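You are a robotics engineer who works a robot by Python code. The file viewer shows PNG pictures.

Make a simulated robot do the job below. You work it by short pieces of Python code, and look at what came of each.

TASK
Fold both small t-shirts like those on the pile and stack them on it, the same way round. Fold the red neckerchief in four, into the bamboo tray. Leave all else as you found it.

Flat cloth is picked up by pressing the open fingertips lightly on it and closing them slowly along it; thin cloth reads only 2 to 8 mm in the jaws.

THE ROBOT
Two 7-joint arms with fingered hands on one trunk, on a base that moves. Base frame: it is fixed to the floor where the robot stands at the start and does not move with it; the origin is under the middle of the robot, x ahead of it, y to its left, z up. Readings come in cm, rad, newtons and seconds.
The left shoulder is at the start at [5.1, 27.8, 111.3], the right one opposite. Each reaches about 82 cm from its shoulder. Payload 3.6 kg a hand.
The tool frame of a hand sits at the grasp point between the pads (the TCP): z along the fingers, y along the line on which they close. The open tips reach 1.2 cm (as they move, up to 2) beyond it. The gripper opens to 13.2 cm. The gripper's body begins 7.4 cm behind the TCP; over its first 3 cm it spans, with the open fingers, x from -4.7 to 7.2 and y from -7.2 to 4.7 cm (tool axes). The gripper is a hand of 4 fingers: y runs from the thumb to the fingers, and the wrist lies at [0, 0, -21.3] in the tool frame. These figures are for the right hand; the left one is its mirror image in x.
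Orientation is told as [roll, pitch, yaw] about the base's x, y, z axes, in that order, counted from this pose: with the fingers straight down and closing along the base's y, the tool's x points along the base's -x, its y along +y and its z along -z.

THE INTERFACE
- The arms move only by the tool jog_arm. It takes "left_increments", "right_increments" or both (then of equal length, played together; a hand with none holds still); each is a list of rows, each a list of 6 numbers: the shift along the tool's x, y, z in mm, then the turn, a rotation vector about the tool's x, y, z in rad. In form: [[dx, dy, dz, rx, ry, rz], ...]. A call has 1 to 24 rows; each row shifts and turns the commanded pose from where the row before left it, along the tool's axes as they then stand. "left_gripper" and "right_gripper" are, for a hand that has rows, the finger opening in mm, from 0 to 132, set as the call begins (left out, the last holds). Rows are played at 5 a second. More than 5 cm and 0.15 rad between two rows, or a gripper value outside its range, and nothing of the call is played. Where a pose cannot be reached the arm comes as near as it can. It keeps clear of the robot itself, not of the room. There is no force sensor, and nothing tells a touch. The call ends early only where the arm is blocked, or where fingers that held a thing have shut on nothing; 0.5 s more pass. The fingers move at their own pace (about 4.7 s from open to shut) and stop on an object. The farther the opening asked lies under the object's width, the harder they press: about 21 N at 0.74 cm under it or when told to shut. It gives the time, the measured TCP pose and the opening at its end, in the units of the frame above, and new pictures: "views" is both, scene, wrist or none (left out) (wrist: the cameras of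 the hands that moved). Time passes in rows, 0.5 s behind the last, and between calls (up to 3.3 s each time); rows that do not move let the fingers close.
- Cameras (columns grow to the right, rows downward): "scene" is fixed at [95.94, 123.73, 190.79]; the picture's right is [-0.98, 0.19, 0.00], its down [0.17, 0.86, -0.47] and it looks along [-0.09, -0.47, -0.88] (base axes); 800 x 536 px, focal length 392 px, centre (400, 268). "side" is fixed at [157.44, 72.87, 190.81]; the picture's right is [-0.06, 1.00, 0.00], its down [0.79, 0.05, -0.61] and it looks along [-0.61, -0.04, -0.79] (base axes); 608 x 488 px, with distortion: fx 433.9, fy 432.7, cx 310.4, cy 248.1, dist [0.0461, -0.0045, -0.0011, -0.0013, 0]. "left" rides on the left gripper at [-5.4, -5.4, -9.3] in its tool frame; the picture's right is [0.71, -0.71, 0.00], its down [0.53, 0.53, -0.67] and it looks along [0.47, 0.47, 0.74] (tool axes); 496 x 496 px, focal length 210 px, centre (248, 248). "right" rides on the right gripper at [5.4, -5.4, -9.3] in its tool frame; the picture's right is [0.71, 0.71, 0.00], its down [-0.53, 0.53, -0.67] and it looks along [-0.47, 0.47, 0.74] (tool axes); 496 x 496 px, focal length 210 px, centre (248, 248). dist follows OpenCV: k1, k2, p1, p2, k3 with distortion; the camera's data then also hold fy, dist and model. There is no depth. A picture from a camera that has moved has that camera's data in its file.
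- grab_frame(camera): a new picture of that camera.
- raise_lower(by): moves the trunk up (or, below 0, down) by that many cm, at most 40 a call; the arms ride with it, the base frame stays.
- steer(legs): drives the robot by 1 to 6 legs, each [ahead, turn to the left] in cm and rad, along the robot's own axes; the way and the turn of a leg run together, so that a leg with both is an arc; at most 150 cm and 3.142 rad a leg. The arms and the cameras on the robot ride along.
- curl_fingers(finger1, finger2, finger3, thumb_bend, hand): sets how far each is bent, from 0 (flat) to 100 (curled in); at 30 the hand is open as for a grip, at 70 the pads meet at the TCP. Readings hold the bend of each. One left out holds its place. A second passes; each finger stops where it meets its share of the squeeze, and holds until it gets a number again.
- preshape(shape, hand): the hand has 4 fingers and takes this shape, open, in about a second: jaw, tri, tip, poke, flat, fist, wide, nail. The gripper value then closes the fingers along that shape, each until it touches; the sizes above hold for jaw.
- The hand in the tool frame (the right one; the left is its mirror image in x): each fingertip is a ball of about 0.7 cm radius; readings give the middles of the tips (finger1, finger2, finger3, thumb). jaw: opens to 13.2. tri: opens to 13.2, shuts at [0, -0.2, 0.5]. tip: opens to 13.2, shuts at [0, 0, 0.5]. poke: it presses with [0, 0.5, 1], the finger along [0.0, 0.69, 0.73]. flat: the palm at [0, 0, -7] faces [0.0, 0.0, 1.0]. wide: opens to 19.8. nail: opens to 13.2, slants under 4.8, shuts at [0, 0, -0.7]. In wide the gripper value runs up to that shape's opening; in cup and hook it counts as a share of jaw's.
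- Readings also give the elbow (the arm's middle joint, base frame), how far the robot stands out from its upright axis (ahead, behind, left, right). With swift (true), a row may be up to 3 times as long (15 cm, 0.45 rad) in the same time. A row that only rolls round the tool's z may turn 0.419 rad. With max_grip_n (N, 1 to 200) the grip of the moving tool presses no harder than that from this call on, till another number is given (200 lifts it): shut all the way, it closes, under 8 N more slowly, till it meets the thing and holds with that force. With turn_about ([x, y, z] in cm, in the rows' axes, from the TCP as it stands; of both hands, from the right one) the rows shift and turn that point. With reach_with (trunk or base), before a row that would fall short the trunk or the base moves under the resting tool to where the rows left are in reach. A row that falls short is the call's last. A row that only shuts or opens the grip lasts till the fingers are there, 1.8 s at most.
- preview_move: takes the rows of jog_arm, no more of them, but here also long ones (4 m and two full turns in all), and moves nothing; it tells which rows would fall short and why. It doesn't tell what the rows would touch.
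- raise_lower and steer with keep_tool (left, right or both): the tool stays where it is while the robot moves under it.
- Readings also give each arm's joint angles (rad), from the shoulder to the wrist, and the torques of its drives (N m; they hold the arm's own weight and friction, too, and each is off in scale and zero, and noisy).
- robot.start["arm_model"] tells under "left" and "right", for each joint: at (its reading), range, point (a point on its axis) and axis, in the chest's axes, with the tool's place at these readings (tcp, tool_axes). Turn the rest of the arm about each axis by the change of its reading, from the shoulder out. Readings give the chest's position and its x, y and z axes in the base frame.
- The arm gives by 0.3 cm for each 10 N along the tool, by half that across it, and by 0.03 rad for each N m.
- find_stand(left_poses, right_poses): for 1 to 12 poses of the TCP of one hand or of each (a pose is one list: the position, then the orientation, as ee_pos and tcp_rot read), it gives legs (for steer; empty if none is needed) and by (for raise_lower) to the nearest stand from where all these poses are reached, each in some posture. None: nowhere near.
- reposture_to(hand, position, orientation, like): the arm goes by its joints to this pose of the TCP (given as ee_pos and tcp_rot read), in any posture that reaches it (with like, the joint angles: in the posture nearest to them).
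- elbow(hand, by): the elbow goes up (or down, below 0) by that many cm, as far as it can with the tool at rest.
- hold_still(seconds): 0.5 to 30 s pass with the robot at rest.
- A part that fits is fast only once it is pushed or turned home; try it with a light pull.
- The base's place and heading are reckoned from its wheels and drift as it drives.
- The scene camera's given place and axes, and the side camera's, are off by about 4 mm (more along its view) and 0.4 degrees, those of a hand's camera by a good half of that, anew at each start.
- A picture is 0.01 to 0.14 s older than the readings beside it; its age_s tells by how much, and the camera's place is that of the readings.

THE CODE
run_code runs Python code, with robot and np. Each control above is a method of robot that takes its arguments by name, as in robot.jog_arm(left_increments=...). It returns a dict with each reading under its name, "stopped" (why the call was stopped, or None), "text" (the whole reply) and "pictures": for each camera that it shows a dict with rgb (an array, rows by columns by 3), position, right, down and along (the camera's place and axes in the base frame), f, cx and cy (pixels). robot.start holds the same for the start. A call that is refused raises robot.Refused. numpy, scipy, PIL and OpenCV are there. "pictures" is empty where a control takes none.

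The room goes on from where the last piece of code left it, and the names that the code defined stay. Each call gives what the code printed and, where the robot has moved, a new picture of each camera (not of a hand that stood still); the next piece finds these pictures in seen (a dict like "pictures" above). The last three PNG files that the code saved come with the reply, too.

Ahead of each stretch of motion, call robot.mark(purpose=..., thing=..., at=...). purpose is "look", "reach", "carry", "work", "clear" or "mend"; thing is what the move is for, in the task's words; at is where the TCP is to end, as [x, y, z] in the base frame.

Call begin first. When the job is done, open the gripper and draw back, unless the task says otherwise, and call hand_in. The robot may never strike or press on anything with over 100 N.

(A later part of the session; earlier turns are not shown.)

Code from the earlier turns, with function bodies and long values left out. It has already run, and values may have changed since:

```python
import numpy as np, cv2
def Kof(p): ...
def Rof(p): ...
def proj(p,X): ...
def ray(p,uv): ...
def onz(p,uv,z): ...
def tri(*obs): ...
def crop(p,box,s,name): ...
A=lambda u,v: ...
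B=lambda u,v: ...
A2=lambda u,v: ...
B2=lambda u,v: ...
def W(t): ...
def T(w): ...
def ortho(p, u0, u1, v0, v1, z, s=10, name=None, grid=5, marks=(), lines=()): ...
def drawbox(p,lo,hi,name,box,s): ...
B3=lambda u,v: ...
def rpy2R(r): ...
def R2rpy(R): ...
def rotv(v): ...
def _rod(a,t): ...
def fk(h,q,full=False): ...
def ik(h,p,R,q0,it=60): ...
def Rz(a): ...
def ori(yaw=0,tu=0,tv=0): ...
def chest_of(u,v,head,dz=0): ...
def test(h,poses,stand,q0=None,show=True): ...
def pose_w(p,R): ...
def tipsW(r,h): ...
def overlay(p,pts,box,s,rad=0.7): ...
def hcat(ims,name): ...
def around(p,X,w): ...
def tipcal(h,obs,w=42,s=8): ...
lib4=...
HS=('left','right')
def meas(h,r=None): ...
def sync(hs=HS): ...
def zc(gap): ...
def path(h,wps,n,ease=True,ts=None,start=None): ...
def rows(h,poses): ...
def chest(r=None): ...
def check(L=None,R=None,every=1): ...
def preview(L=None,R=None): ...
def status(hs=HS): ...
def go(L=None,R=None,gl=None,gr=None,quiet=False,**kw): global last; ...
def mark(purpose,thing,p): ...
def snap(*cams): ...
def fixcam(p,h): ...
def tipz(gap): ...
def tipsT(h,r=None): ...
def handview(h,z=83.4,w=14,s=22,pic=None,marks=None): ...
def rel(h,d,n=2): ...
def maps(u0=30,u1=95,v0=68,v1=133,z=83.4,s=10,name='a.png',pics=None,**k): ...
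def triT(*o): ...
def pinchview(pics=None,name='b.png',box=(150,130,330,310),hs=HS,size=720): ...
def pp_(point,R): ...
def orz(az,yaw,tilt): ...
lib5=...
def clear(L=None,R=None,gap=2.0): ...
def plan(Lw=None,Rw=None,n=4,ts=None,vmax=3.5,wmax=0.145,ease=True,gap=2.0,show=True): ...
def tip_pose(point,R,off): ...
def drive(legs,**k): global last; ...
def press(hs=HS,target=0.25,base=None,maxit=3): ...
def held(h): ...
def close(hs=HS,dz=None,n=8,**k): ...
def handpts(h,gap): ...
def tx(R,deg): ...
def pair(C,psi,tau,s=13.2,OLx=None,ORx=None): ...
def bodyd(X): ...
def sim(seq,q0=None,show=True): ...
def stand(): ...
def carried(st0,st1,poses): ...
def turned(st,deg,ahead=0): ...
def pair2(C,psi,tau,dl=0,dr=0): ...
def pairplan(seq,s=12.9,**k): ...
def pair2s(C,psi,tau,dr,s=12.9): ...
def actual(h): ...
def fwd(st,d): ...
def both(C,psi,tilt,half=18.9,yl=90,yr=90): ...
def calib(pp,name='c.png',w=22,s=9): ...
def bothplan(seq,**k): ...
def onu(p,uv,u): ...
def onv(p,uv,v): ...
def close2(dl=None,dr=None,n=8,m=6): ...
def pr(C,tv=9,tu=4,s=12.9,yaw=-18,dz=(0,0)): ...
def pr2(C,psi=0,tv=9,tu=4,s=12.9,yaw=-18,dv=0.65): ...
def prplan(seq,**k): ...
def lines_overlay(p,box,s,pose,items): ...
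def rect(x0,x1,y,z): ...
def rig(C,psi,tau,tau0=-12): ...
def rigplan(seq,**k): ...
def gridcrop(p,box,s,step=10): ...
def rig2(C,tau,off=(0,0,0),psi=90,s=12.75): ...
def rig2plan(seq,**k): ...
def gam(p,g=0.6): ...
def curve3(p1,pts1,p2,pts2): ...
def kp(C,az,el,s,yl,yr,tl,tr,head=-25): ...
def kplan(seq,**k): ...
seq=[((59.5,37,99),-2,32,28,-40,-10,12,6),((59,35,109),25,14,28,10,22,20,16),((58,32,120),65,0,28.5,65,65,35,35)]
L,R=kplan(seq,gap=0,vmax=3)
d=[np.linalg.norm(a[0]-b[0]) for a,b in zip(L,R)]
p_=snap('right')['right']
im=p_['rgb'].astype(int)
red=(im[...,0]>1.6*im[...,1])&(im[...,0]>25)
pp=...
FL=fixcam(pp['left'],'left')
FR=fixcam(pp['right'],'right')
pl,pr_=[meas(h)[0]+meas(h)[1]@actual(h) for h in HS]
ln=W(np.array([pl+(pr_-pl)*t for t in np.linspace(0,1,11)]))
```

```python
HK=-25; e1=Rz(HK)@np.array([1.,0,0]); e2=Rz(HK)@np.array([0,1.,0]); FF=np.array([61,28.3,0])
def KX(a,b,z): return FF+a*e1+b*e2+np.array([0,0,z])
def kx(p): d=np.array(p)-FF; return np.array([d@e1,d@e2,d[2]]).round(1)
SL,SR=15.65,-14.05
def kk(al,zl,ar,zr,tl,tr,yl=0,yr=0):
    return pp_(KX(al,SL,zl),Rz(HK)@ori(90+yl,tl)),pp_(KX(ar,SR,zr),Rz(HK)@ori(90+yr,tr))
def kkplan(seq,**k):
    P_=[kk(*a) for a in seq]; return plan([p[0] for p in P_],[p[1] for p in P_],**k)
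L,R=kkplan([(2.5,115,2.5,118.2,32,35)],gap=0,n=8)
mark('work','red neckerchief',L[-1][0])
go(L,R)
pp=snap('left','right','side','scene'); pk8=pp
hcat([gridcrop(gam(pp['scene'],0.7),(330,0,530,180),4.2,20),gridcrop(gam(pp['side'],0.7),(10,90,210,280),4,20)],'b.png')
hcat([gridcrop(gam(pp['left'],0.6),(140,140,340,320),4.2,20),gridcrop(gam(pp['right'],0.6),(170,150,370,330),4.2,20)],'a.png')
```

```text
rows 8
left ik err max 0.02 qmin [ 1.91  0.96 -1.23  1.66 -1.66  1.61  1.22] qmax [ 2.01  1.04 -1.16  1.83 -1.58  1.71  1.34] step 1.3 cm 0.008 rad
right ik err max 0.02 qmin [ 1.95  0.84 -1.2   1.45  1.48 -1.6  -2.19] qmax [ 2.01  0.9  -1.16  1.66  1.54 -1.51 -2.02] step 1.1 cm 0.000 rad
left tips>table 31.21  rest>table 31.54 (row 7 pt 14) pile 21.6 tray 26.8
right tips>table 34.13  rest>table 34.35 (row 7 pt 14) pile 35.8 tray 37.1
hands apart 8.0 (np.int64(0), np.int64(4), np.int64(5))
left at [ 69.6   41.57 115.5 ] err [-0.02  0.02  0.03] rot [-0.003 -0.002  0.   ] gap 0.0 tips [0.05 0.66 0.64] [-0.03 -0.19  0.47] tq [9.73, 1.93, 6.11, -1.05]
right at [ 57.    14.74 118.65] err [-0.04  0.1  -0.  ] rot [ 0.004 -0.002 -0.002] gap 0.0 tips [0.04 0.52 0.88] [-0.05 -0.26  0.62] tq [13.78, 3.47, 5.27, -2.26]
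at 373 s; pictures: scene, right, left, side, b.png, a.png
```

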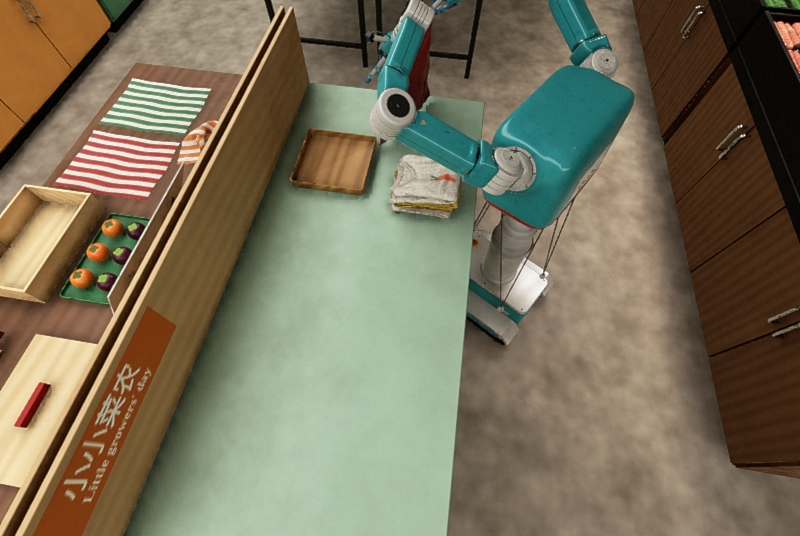

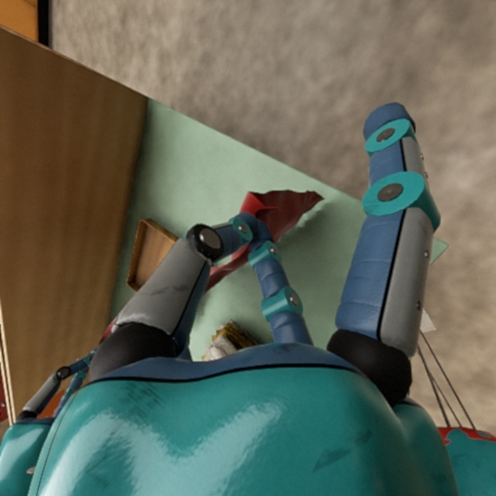

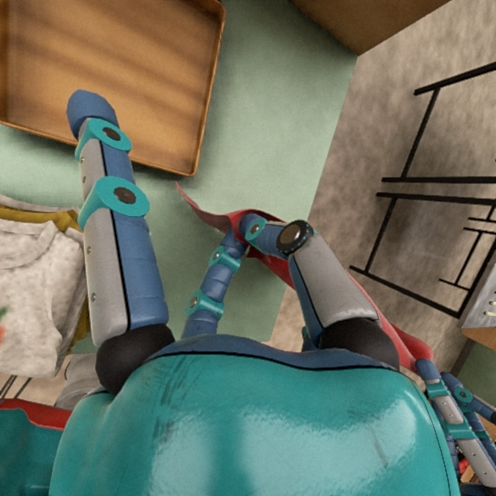

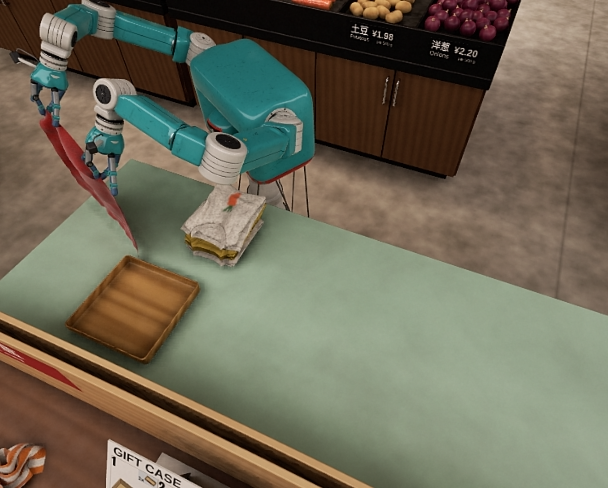

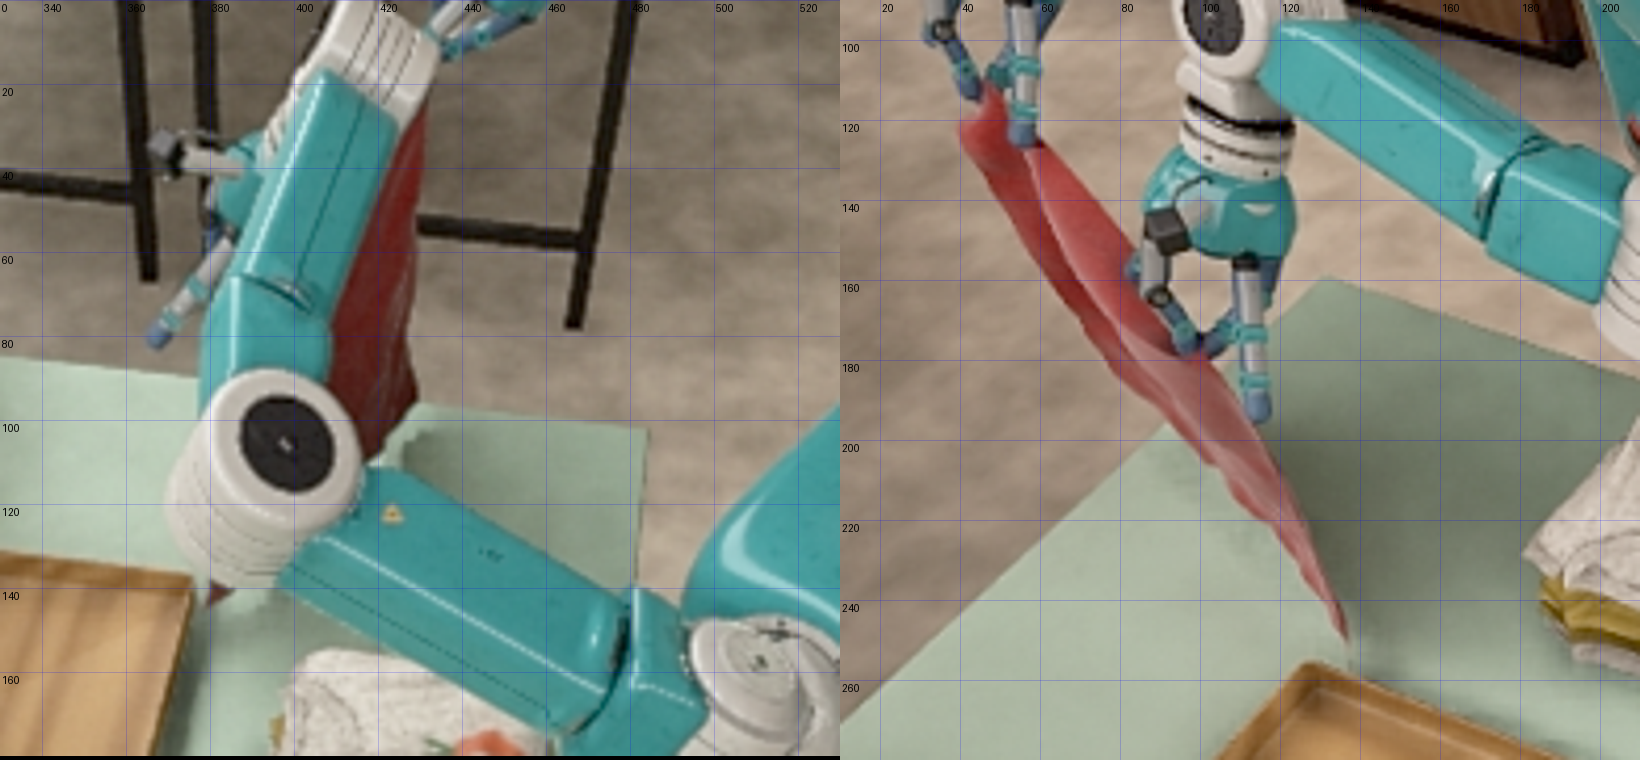

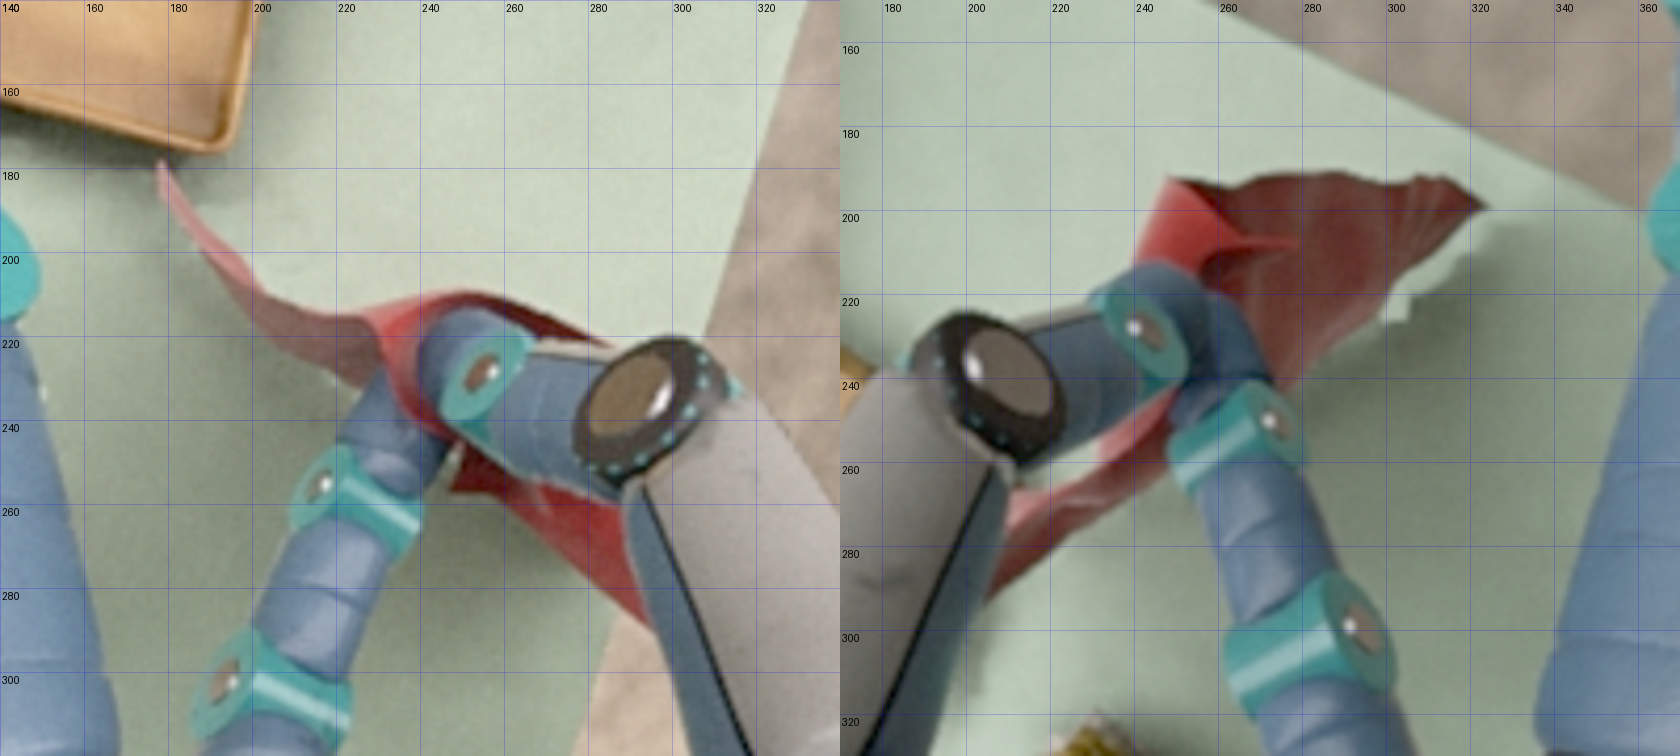

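```python
FL=fixcam(pp['left'],'left'); FR=fixcam(pp['right'],'right')
Cc=triT((pp['scene'],(379,145)),(pp['side'],(137,251)),(FL,(178,178))); Dc=triT((pp['scene'],(429,94)),(FR,(324.5,199)))
print(Cc,Dc,kx(Cc[0]),kx(Dc[0]),np.linalg.norm(Cc[0]-Dc[0]))
print('left pinch->C',np.linalg.norm(meas('left')[0]+meas('left')[1]@actual('left')-Cc[0]),'right pinch->D',np.linalg.norm(meas('right')[0]+meas('right')[1]@actual('right')-Dc[0]))
print('B tip',triT((pp['side'],(40,122)),(FR,(248,192))), kx(triT((pp['side'],(40,122)),(FR,(248,192)))[0]), kx(meas('right')[0]+meas('right')[1]@actual('right')))
seq=[(1.0,112.6,1.0,115.8,31,33),(-8,104,-8,107.2,22,24,-8),(-16,97.6,-16,100.6,12,12,-18)]
L,R=kkplan(seq,gap=0,vmax=2.2); t=preview(L,R)
```

```text
(array([71.76, 43.96, 86.68]), [0.59, 0.76, 0.84]) (array([56.59, 13.37, 85.87]), [0.43, 0.43]) [ 3.1 18.7 86.7] [  2.3 -15.4  85.9] 34.15454728143824
left pinch->C 28.406860495491117 right pinch->D 32.12306436612774
B tip (array([ 59.14,  13.3 , 115.22]), [0.4, 0.4]) [  4.7 -14.4 115.2] [  2.4 -14.  118. ]
rows 15
left ik err max 0.01 qmin [ 1.68  0.97 -1.26  1.69 -1.67  1.54  1.24] qmax [ 1.9   1.02 -1.22  2.28 -1.52  1.61  1.44] step 2.1 cm 0.047 rad
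right ik err max 0.02 qmin [ 1.73  0.85 -1.24  1.49  1.49 -1.53 -2.17] qmax [ 1.95  1.   -1.21  2.14  1.68 -1.51 -1.73] step 2.2 cm 0.040 rad
left tips>table 14.02  rest>table 13.80 (row 14 pt 6) pile 2.4 tray 16.7
right tips>table 16.76  rest>table 17.05 (row 14 pt 6) pile 22.7 tray 31.1
hands apart 9.6 (np.int64(0), np.int64(4), np.int64(5))
every row is in reach
left fingertips at the last pose, as now bent (base frame): [[73.2, 33.1, 98.1], [65.6, 29.8, 97.0], [58.5, 25.6, 97.1], [66.0, 29.1, 97.3]]
right fingertips at the last pose, as now bent (base frame): [[39.5, 2.3, 100.0], [44.6, 7.9, 99.4], [50.2, 12.9, 100.0], [45.0, 7.4, 99.9]]
at 377 s; pictures: scene, side
```

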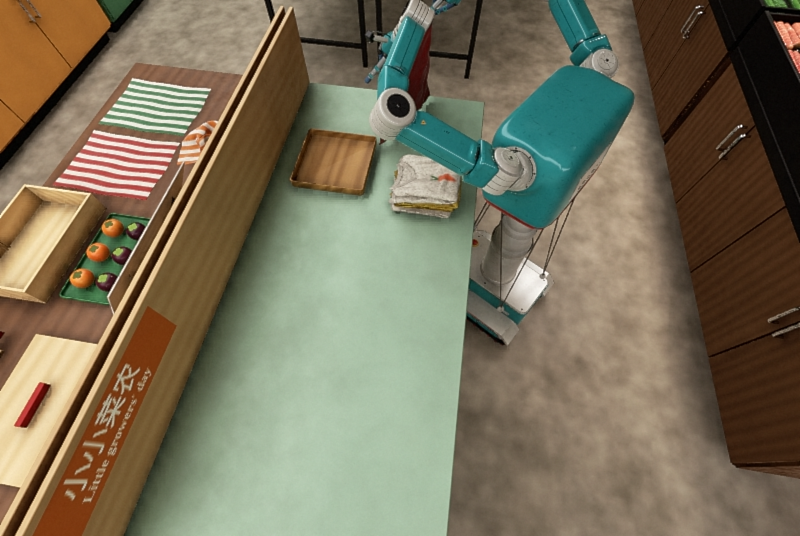

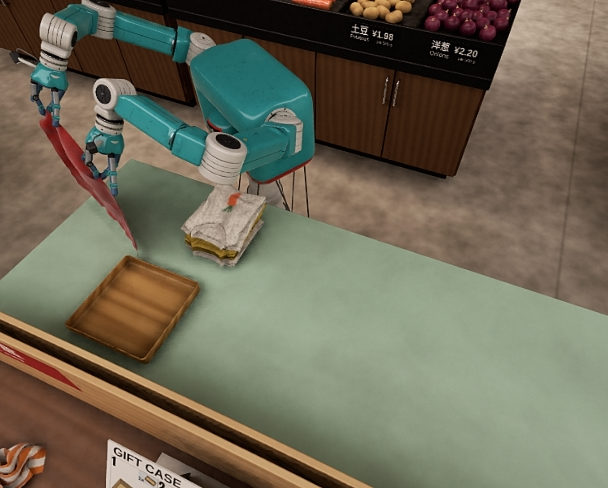

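```python
import inspect
pp=snap('left','right','scene','side')
status()
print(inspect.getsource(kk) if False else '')
from PIL import Image
Image.fromarray(pp['side']['rgb']).resize((1216,976)).save('/tmp/s1.png')
Image.fromarray(pp['scene']['rgb']).resize((1600,1072)).save('/tmp/s2.png')
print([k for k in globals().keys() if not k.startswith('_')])
```

```text
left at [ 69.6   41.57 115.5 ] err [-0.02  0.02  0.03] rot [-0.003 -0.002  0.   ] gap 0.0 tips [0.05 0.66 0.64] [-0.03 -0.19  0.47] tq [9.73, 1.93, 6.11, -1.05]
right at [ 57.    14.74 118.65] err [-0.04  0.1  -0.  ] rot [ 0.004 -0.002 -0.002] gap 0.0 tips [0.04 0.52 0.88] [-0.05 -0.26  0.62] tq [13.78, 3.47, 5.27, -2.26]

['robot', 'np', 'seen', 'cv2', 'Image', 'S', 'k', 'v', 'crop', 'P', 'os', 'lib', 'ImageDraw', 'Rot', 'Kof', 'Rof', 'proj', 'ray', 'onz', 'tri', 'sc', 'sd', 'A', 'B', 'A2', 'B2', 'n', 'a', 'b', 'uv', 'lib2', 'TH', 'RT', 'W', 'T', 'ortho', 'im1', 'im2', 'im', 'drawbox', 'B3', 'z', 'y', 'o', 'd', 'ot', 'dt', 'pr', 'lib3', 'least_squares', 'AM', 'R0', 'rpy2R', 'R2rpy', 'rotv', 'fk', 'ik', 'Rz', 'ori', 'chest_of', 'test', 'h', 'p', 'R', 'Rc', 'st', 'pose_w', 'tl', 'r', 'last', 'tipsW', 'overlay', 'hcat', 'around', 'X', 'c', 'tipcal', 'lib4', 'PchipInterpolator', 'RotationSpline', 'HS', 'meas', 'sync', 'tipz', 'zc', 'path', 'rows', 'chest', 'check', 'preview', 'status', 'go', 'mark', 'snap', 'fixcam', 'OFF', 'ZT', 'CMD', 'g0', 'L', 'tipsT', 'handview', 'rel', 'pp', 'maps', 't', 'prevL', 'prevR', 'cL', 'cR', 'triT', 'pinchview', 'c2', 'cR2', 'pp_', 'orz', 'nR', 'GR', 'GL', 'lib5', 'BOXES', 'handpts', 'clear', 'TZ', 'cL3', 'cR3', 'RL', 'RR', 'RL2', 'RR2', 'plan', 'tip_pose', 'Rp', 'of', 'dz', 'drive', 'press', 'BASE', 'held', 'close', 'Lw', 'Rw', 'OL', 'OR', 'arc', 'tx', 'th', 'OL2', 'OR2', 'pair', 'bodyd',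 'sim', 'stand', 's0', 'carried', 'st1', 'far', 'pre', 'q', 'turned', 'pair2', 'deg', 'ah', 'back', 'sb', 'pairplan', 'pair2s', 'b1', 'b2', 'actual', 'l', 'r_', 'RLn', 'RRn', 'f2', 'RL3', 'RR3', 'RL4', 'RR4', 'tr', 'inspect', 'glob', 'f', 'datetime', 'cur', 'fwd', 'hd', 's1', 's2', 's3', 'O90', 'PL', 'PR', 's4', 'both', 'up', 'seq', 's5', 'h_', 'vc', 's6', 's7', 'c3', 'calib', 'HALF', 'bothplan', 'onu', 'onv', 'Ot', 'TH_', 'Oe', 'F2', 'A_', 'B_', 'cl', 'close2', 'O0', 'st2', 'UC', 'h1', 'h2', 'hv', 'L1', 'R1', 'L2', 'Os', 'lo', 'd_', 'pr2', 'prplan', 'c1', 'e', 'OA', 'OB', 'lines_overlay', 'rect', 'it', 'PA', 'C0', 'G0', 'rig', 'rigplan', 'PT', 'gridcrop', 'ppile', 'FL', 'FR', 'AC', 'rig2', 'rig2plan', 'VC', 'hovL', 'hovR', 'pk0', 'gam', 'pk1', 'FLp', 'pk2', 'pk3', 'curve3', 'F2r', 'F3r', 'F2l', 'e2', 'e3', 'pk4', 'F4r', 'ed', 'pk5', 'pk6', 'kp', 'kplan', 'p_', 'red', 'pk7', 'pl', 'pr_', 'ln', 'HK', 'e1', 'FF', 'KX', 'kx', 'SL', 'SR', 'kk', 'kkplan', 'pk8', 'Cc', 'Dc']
at 382 s; pictures: s1.png, s2.png
```

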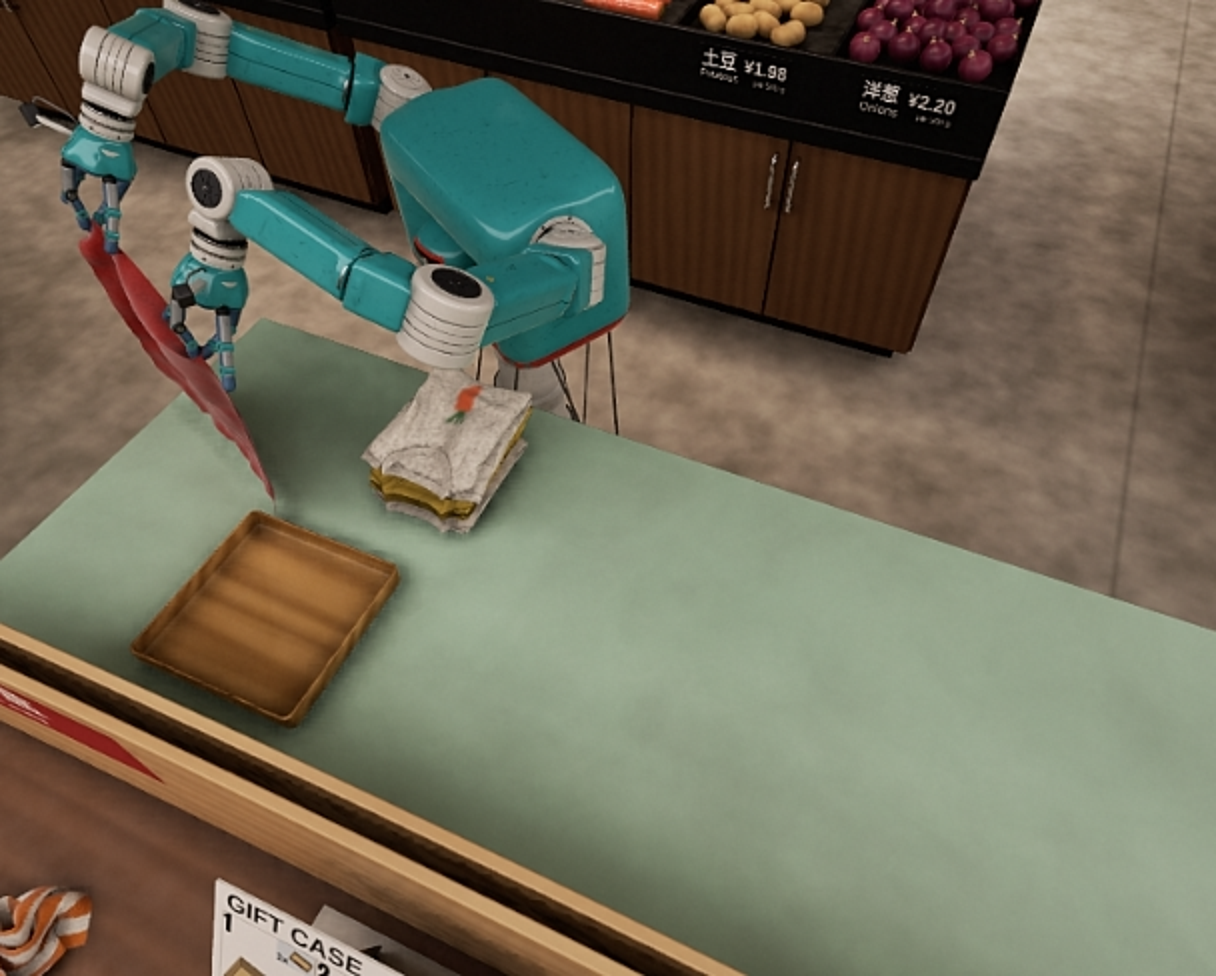

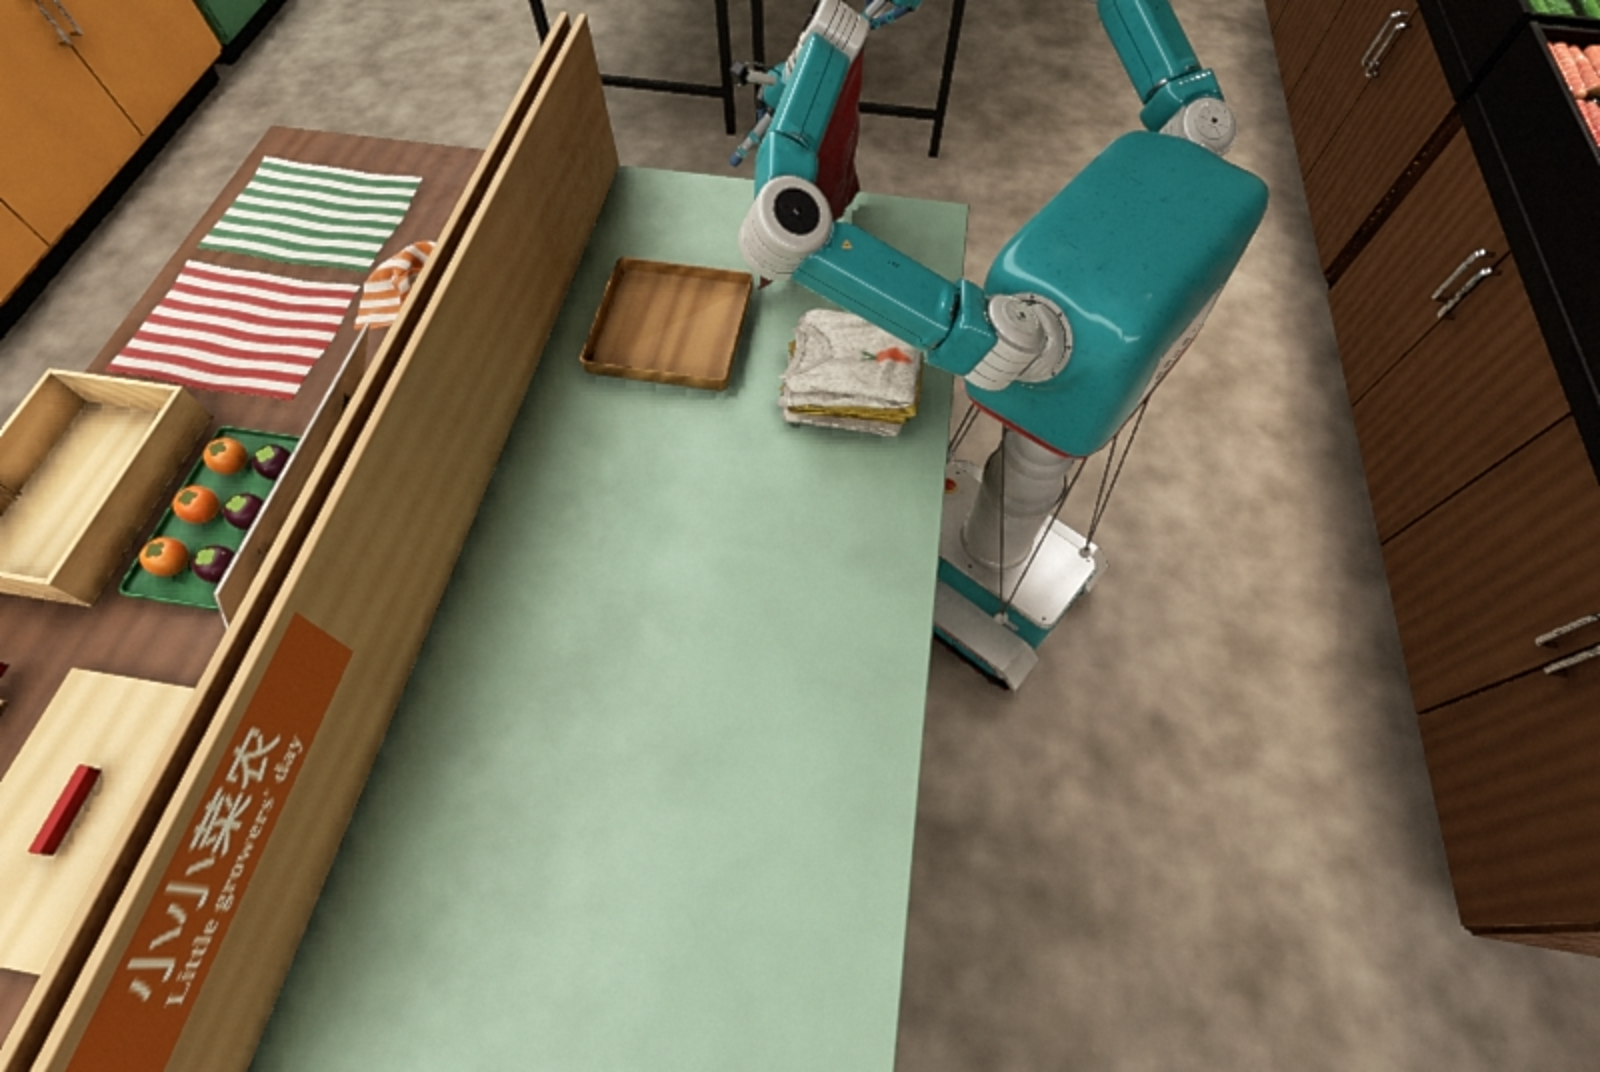

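```python
print(lib4); print(lib5)
import dis
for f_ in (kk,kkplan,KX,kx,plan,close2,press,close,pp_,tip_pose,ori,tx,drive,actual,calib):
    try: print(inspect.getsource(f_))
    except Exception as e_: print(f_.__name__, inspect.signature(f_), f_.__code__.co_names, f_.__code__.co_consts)
hcat([pp['left']['rgb'],pp['right']['rgb']]) if False else None
Image.fromarray(np.hstack([pp['left']['rgb'],pp['right']['rgb']])).resize((1984,992)).save('/tmp/h.png')
```

```text
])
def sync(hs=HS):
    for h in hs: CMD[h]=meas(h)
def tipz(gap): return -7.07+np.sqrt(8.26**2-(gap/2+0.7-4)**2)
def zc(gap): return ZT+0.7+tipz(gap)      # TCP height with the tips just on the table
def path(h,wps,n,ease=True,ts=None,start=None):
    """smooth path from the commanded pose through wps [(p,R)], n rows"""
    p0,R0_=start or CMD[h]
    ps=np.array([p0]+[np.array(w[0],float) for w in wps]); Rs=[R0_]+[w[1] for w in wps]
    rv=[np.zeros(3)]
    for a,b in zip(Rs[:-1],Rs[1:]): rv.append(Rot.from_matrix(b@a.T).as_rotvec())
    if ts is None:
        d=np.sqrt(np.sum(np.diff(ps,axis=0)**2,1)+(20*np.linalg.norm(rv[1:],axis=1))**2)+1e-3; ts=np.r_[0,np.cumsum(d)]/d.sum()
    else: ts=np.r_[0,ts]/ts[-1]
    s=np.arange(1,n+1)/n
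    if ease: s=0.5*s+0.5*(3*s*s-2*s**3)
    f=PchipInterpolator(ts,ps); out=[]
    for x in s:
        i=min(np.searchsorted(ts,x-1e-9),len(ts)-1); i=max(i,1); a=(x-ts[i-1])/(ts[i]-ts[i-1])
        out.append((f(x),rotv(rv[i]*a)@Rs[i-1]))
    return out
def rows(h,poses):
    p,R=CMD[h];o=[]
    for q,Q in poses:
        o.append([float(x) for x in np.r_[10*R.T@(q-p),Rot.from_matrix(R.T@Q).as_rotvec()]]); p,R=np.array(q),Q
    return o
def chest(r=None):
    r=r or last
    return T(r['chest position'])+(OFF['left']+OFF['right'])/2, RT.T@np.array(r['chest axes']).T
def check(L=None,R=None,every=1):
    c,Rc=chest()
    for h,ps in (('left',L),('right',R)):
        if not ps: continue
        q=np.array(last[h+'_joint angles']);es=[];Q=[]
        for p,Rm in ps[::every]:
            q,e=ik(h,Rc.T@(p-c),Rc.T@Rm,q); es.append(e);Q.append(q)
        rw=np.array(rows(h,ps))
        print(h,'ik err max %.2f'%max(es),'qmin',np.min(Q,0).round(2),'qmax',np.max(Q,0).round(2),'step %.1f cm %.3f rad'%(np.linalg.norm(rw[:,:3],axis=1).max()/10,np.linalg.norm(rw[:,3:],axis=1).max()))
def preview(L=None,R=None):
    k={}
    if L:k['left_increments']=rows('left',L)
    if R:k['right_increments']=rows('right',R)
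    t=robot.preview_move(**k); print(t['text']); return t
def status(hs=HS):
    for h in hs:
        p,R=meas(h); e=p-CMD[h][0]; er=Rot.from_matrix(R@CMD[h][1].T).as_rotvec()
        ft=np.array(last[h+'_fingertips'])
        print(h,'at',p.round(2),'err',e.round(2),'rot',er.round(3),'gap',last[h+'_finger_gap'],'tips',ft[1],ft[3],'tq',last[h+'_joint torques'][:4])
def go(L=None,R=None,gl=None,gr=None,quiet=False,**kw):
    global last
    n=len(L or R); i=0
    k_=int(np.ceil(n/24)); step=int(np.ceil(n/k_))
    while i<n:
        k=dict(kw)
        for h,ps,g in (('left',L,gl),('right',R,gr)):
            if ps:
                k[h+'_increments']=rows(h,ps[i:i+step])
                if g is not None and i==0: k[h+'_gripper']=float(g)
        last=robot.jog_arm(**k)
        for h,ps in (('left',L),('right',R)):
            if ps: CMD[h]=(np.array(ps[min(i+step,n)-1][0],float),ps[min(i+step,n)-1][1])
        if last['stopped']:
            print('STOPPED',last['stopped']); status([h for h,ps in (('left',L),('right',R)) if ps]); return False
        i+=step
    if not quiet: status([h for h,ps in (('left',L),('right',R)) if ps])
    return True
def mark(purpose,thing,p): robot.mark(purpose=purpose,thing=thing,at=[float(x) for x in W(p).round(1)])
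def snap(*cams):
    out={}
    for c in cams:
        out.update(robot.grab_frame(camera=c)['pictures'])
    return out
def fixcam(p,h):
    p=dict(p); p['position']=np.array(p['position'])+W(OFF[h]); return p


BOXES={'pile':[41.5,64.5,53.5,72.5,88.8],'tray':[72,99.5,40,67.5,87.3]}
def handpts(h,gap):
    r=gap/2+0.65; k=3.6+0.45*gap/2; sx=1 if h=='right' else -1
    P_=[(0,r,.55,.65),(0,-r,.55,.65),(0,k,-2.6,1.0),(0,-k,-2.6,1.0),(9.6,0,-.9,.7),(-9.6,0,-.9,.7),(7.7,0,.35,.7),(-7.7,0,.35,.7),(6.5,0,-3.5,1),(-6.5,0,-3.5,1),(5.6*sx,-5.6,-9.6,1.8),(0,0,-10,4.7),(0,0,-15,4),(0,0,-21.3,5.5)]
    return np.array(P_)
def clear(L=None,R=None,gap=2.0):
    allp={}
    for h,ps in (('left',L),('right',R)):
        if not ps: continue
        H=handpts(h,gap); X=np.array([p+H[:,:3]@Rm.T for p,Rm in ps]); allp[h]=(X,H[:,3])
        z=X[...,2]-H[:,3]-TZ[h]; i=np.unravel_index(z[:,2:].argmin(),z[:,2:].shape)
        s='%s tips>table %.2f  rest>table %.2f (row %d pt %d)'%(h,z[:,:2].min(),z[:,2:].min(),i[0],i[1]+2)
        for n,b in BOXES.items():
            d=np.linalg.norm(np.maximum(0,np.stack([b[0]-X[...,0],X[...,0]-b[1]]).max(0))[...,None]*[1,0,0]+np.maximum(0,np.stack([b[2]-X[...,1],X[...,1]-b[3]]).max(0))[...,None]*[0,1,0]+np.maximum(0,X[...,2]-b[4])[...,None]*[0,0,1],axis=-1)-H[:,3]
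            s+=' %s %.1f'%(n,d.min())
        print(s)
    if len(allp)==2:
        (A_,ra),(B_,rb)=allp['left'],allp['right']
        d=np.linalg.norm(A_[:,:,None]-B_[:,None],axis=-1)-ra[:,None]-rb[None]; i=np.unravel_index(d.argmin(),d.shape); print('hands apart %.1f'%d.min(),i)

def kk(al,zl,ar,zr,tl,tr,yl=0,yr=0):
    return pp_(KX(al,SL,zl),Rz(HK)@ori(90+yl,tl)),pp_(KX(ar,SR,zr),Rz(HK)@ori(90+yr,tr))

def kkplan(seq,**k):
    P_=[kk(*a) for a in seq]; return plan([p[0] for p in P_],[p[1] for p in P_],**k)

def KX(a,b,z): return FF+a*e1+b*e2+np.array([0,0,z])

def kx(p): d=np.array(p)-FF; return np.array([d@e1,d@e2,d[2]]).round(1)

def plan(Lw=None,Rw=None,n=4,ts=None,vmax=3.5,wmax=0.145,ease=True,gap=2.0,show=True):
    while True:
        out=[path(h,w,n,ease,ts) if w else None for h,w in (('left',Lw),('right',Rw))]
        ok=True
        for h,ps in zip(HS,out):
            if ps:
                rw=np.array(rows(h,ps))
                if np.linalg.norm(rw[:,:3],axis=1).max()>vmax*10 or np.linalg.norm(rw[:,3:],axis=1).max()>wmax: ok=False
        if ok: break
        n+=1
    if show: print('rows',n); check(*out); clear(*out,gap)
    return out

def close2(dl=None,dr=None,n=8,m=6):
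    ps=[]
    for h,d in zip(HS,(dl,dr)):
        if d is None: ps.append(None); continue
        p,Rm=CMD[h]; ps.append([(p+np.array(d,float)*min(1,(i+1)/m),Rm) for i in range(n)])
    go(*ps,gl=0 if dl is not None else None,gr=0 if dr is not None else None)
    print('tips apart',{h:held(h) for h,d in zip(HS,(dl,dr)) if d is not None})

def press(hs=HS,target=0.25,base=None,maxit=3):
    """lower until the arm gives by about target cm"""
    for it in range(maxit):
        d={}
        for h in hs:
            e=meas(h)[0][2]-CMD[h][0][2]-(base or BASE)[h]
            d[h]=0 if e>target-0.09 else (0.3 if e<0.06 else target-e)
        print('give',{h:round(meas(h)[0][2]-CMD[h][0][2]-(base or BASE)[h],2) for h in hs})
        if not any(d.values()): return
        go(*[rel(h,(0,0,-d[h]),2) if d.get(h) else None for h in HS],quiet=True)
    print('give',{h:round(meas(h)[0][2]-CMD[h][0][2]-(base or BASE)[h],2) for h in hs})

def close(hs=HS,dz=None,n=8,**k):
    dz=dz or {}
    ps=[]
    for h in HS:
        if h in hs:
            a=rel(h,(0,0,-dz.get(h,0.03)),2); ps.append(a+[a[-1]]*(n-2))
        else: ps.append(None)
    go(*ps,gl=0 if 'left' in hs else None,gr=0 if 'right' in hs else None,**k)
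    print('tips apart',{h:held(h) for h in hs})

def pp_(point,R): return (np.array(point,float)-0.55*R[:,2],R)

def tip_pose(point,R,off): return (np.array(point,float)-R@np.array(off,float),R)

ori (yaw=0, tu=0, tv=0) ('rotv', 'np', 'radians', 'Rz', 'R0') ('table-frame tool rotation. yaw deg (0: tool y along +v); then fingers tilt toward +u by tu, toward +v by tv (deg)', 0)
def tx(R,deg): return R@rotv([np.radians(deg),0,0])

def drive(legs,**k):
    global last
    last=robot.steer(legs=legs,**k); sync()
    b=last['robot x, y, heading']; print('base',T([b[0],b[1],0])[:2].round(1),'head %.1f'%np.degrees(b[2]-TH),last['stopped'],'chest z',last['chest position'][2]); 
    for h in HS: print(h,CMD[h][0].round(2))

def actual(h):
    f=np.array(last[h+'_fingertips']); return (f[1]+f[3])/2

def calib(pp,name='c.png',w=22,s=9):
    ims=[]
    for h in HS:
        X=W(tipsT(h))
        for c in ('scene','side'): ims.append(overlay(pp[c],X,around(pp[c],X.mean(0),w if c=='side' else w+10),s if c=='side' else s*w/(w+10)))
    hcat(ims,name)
at 382 s; pictures: h.png
```

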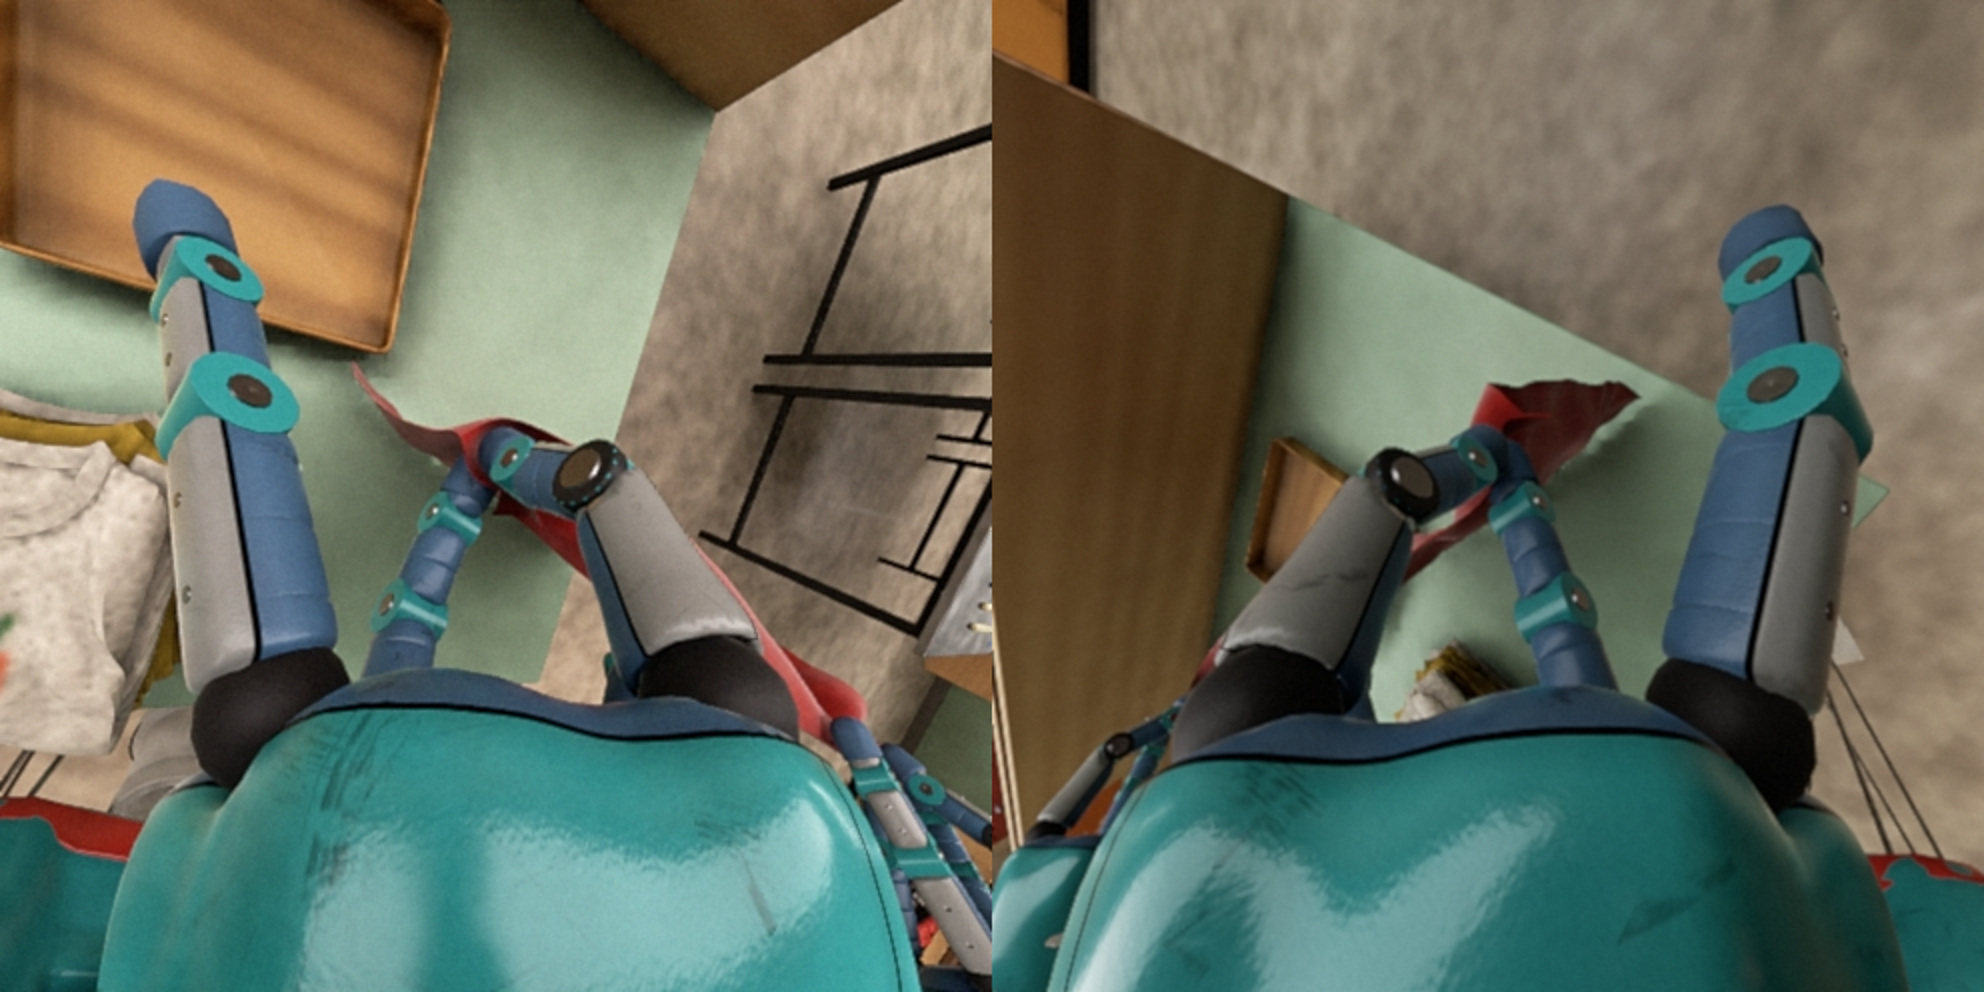

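```python
SL=14.95;SR=-14.75
L,R=kkplan([(1.2,111.6,1.2,115.5,31,33),(-8,103.4,-8,106.9,22,24,-8),(-16,97.2,-16,100.2,12,12,-18)],gap=0,vmax=2.2)
t=preview(L,R)
```

```text
rows 16
left ik err max 0.02 qmin [ 1.68  0.96 -1.27  1.68 -1.69  1.54  1.24] qmax [ 1.9   1.   -1.22  2.27 -1.54  1.6   1.46] step 2.1 cm 0.045 rad
right ik err max 0.02 qmin [ 1.72  0.85 -1.25  1.49  1.48 -1.52 -2.17] qmax [ 1.94  1.02 -1.21  2.15  1.67 -1.5  -1.75] step 2.1 cm 0.038 rad
left tips>table 13.62  rest>table 13.40 (row 15 pt 6) pile 2.0 tray 16.6
right tips>table 16.36  rest>table 16.65 (row 15 pt 6) pile 23.2 tray 31.3
hands apart 9.6 (np.int64(0), np.int64(4), np.int64(5))
every row is in reach
left fingertips at the last pose, as now bent (base frame): [[72.7, 32.6, 97.7], [65.2, 29.3, 96.6], [58.0, 25.1, 96.7], [65.5, 28.6, 96.8]]
right fingertips at the last pose, as now bent (base frame): [[39.0, 1.8, 99.6], [44.1, 7.4, 99.0], [49.7, 12.4, 99.6], [44.5, 7.0, 99.4]]
at 386 s; pictures: scene, side
```

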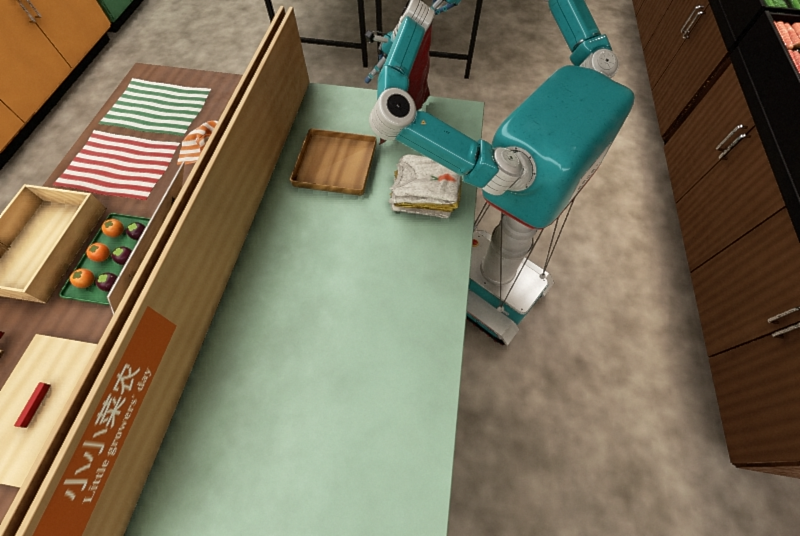

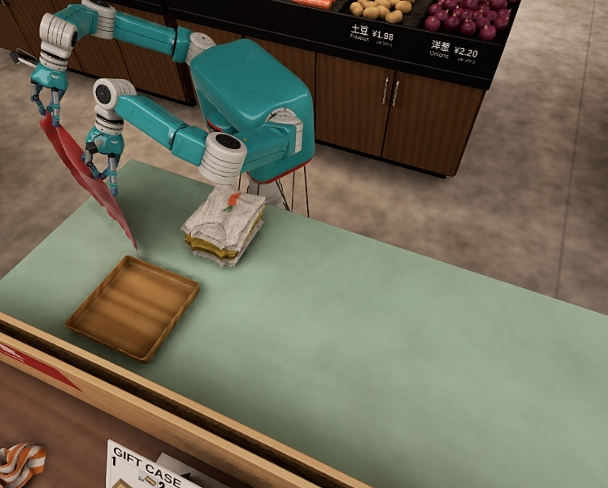

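```python
mark('work','red neckerchief',L[-1][0])
go(L,R)
pp=snap('left','right','scene','side'); pk9=pp
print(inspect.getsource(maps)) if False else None
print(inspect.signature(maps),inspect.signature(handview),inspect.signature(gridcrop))
maps(32,80,5,60,83.1,14,'m.png',pp)
```

```text
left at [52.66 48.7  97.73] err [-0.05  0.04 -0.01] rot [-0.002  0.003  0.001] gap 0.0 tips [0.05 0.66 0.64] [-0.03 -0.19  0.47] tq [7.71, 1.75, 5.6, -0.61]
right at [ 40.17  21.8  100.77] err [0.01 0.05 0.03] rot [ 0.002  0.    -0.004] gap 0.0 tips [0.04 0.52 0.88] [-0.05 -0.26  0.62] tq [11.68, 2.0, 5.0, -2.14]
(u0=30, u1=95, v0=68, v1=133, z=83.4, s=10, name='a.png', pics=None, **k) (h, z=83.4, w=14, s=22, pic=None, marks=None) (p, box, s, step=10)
at 391 s; pictures: scene, right, left, side, m.png
```

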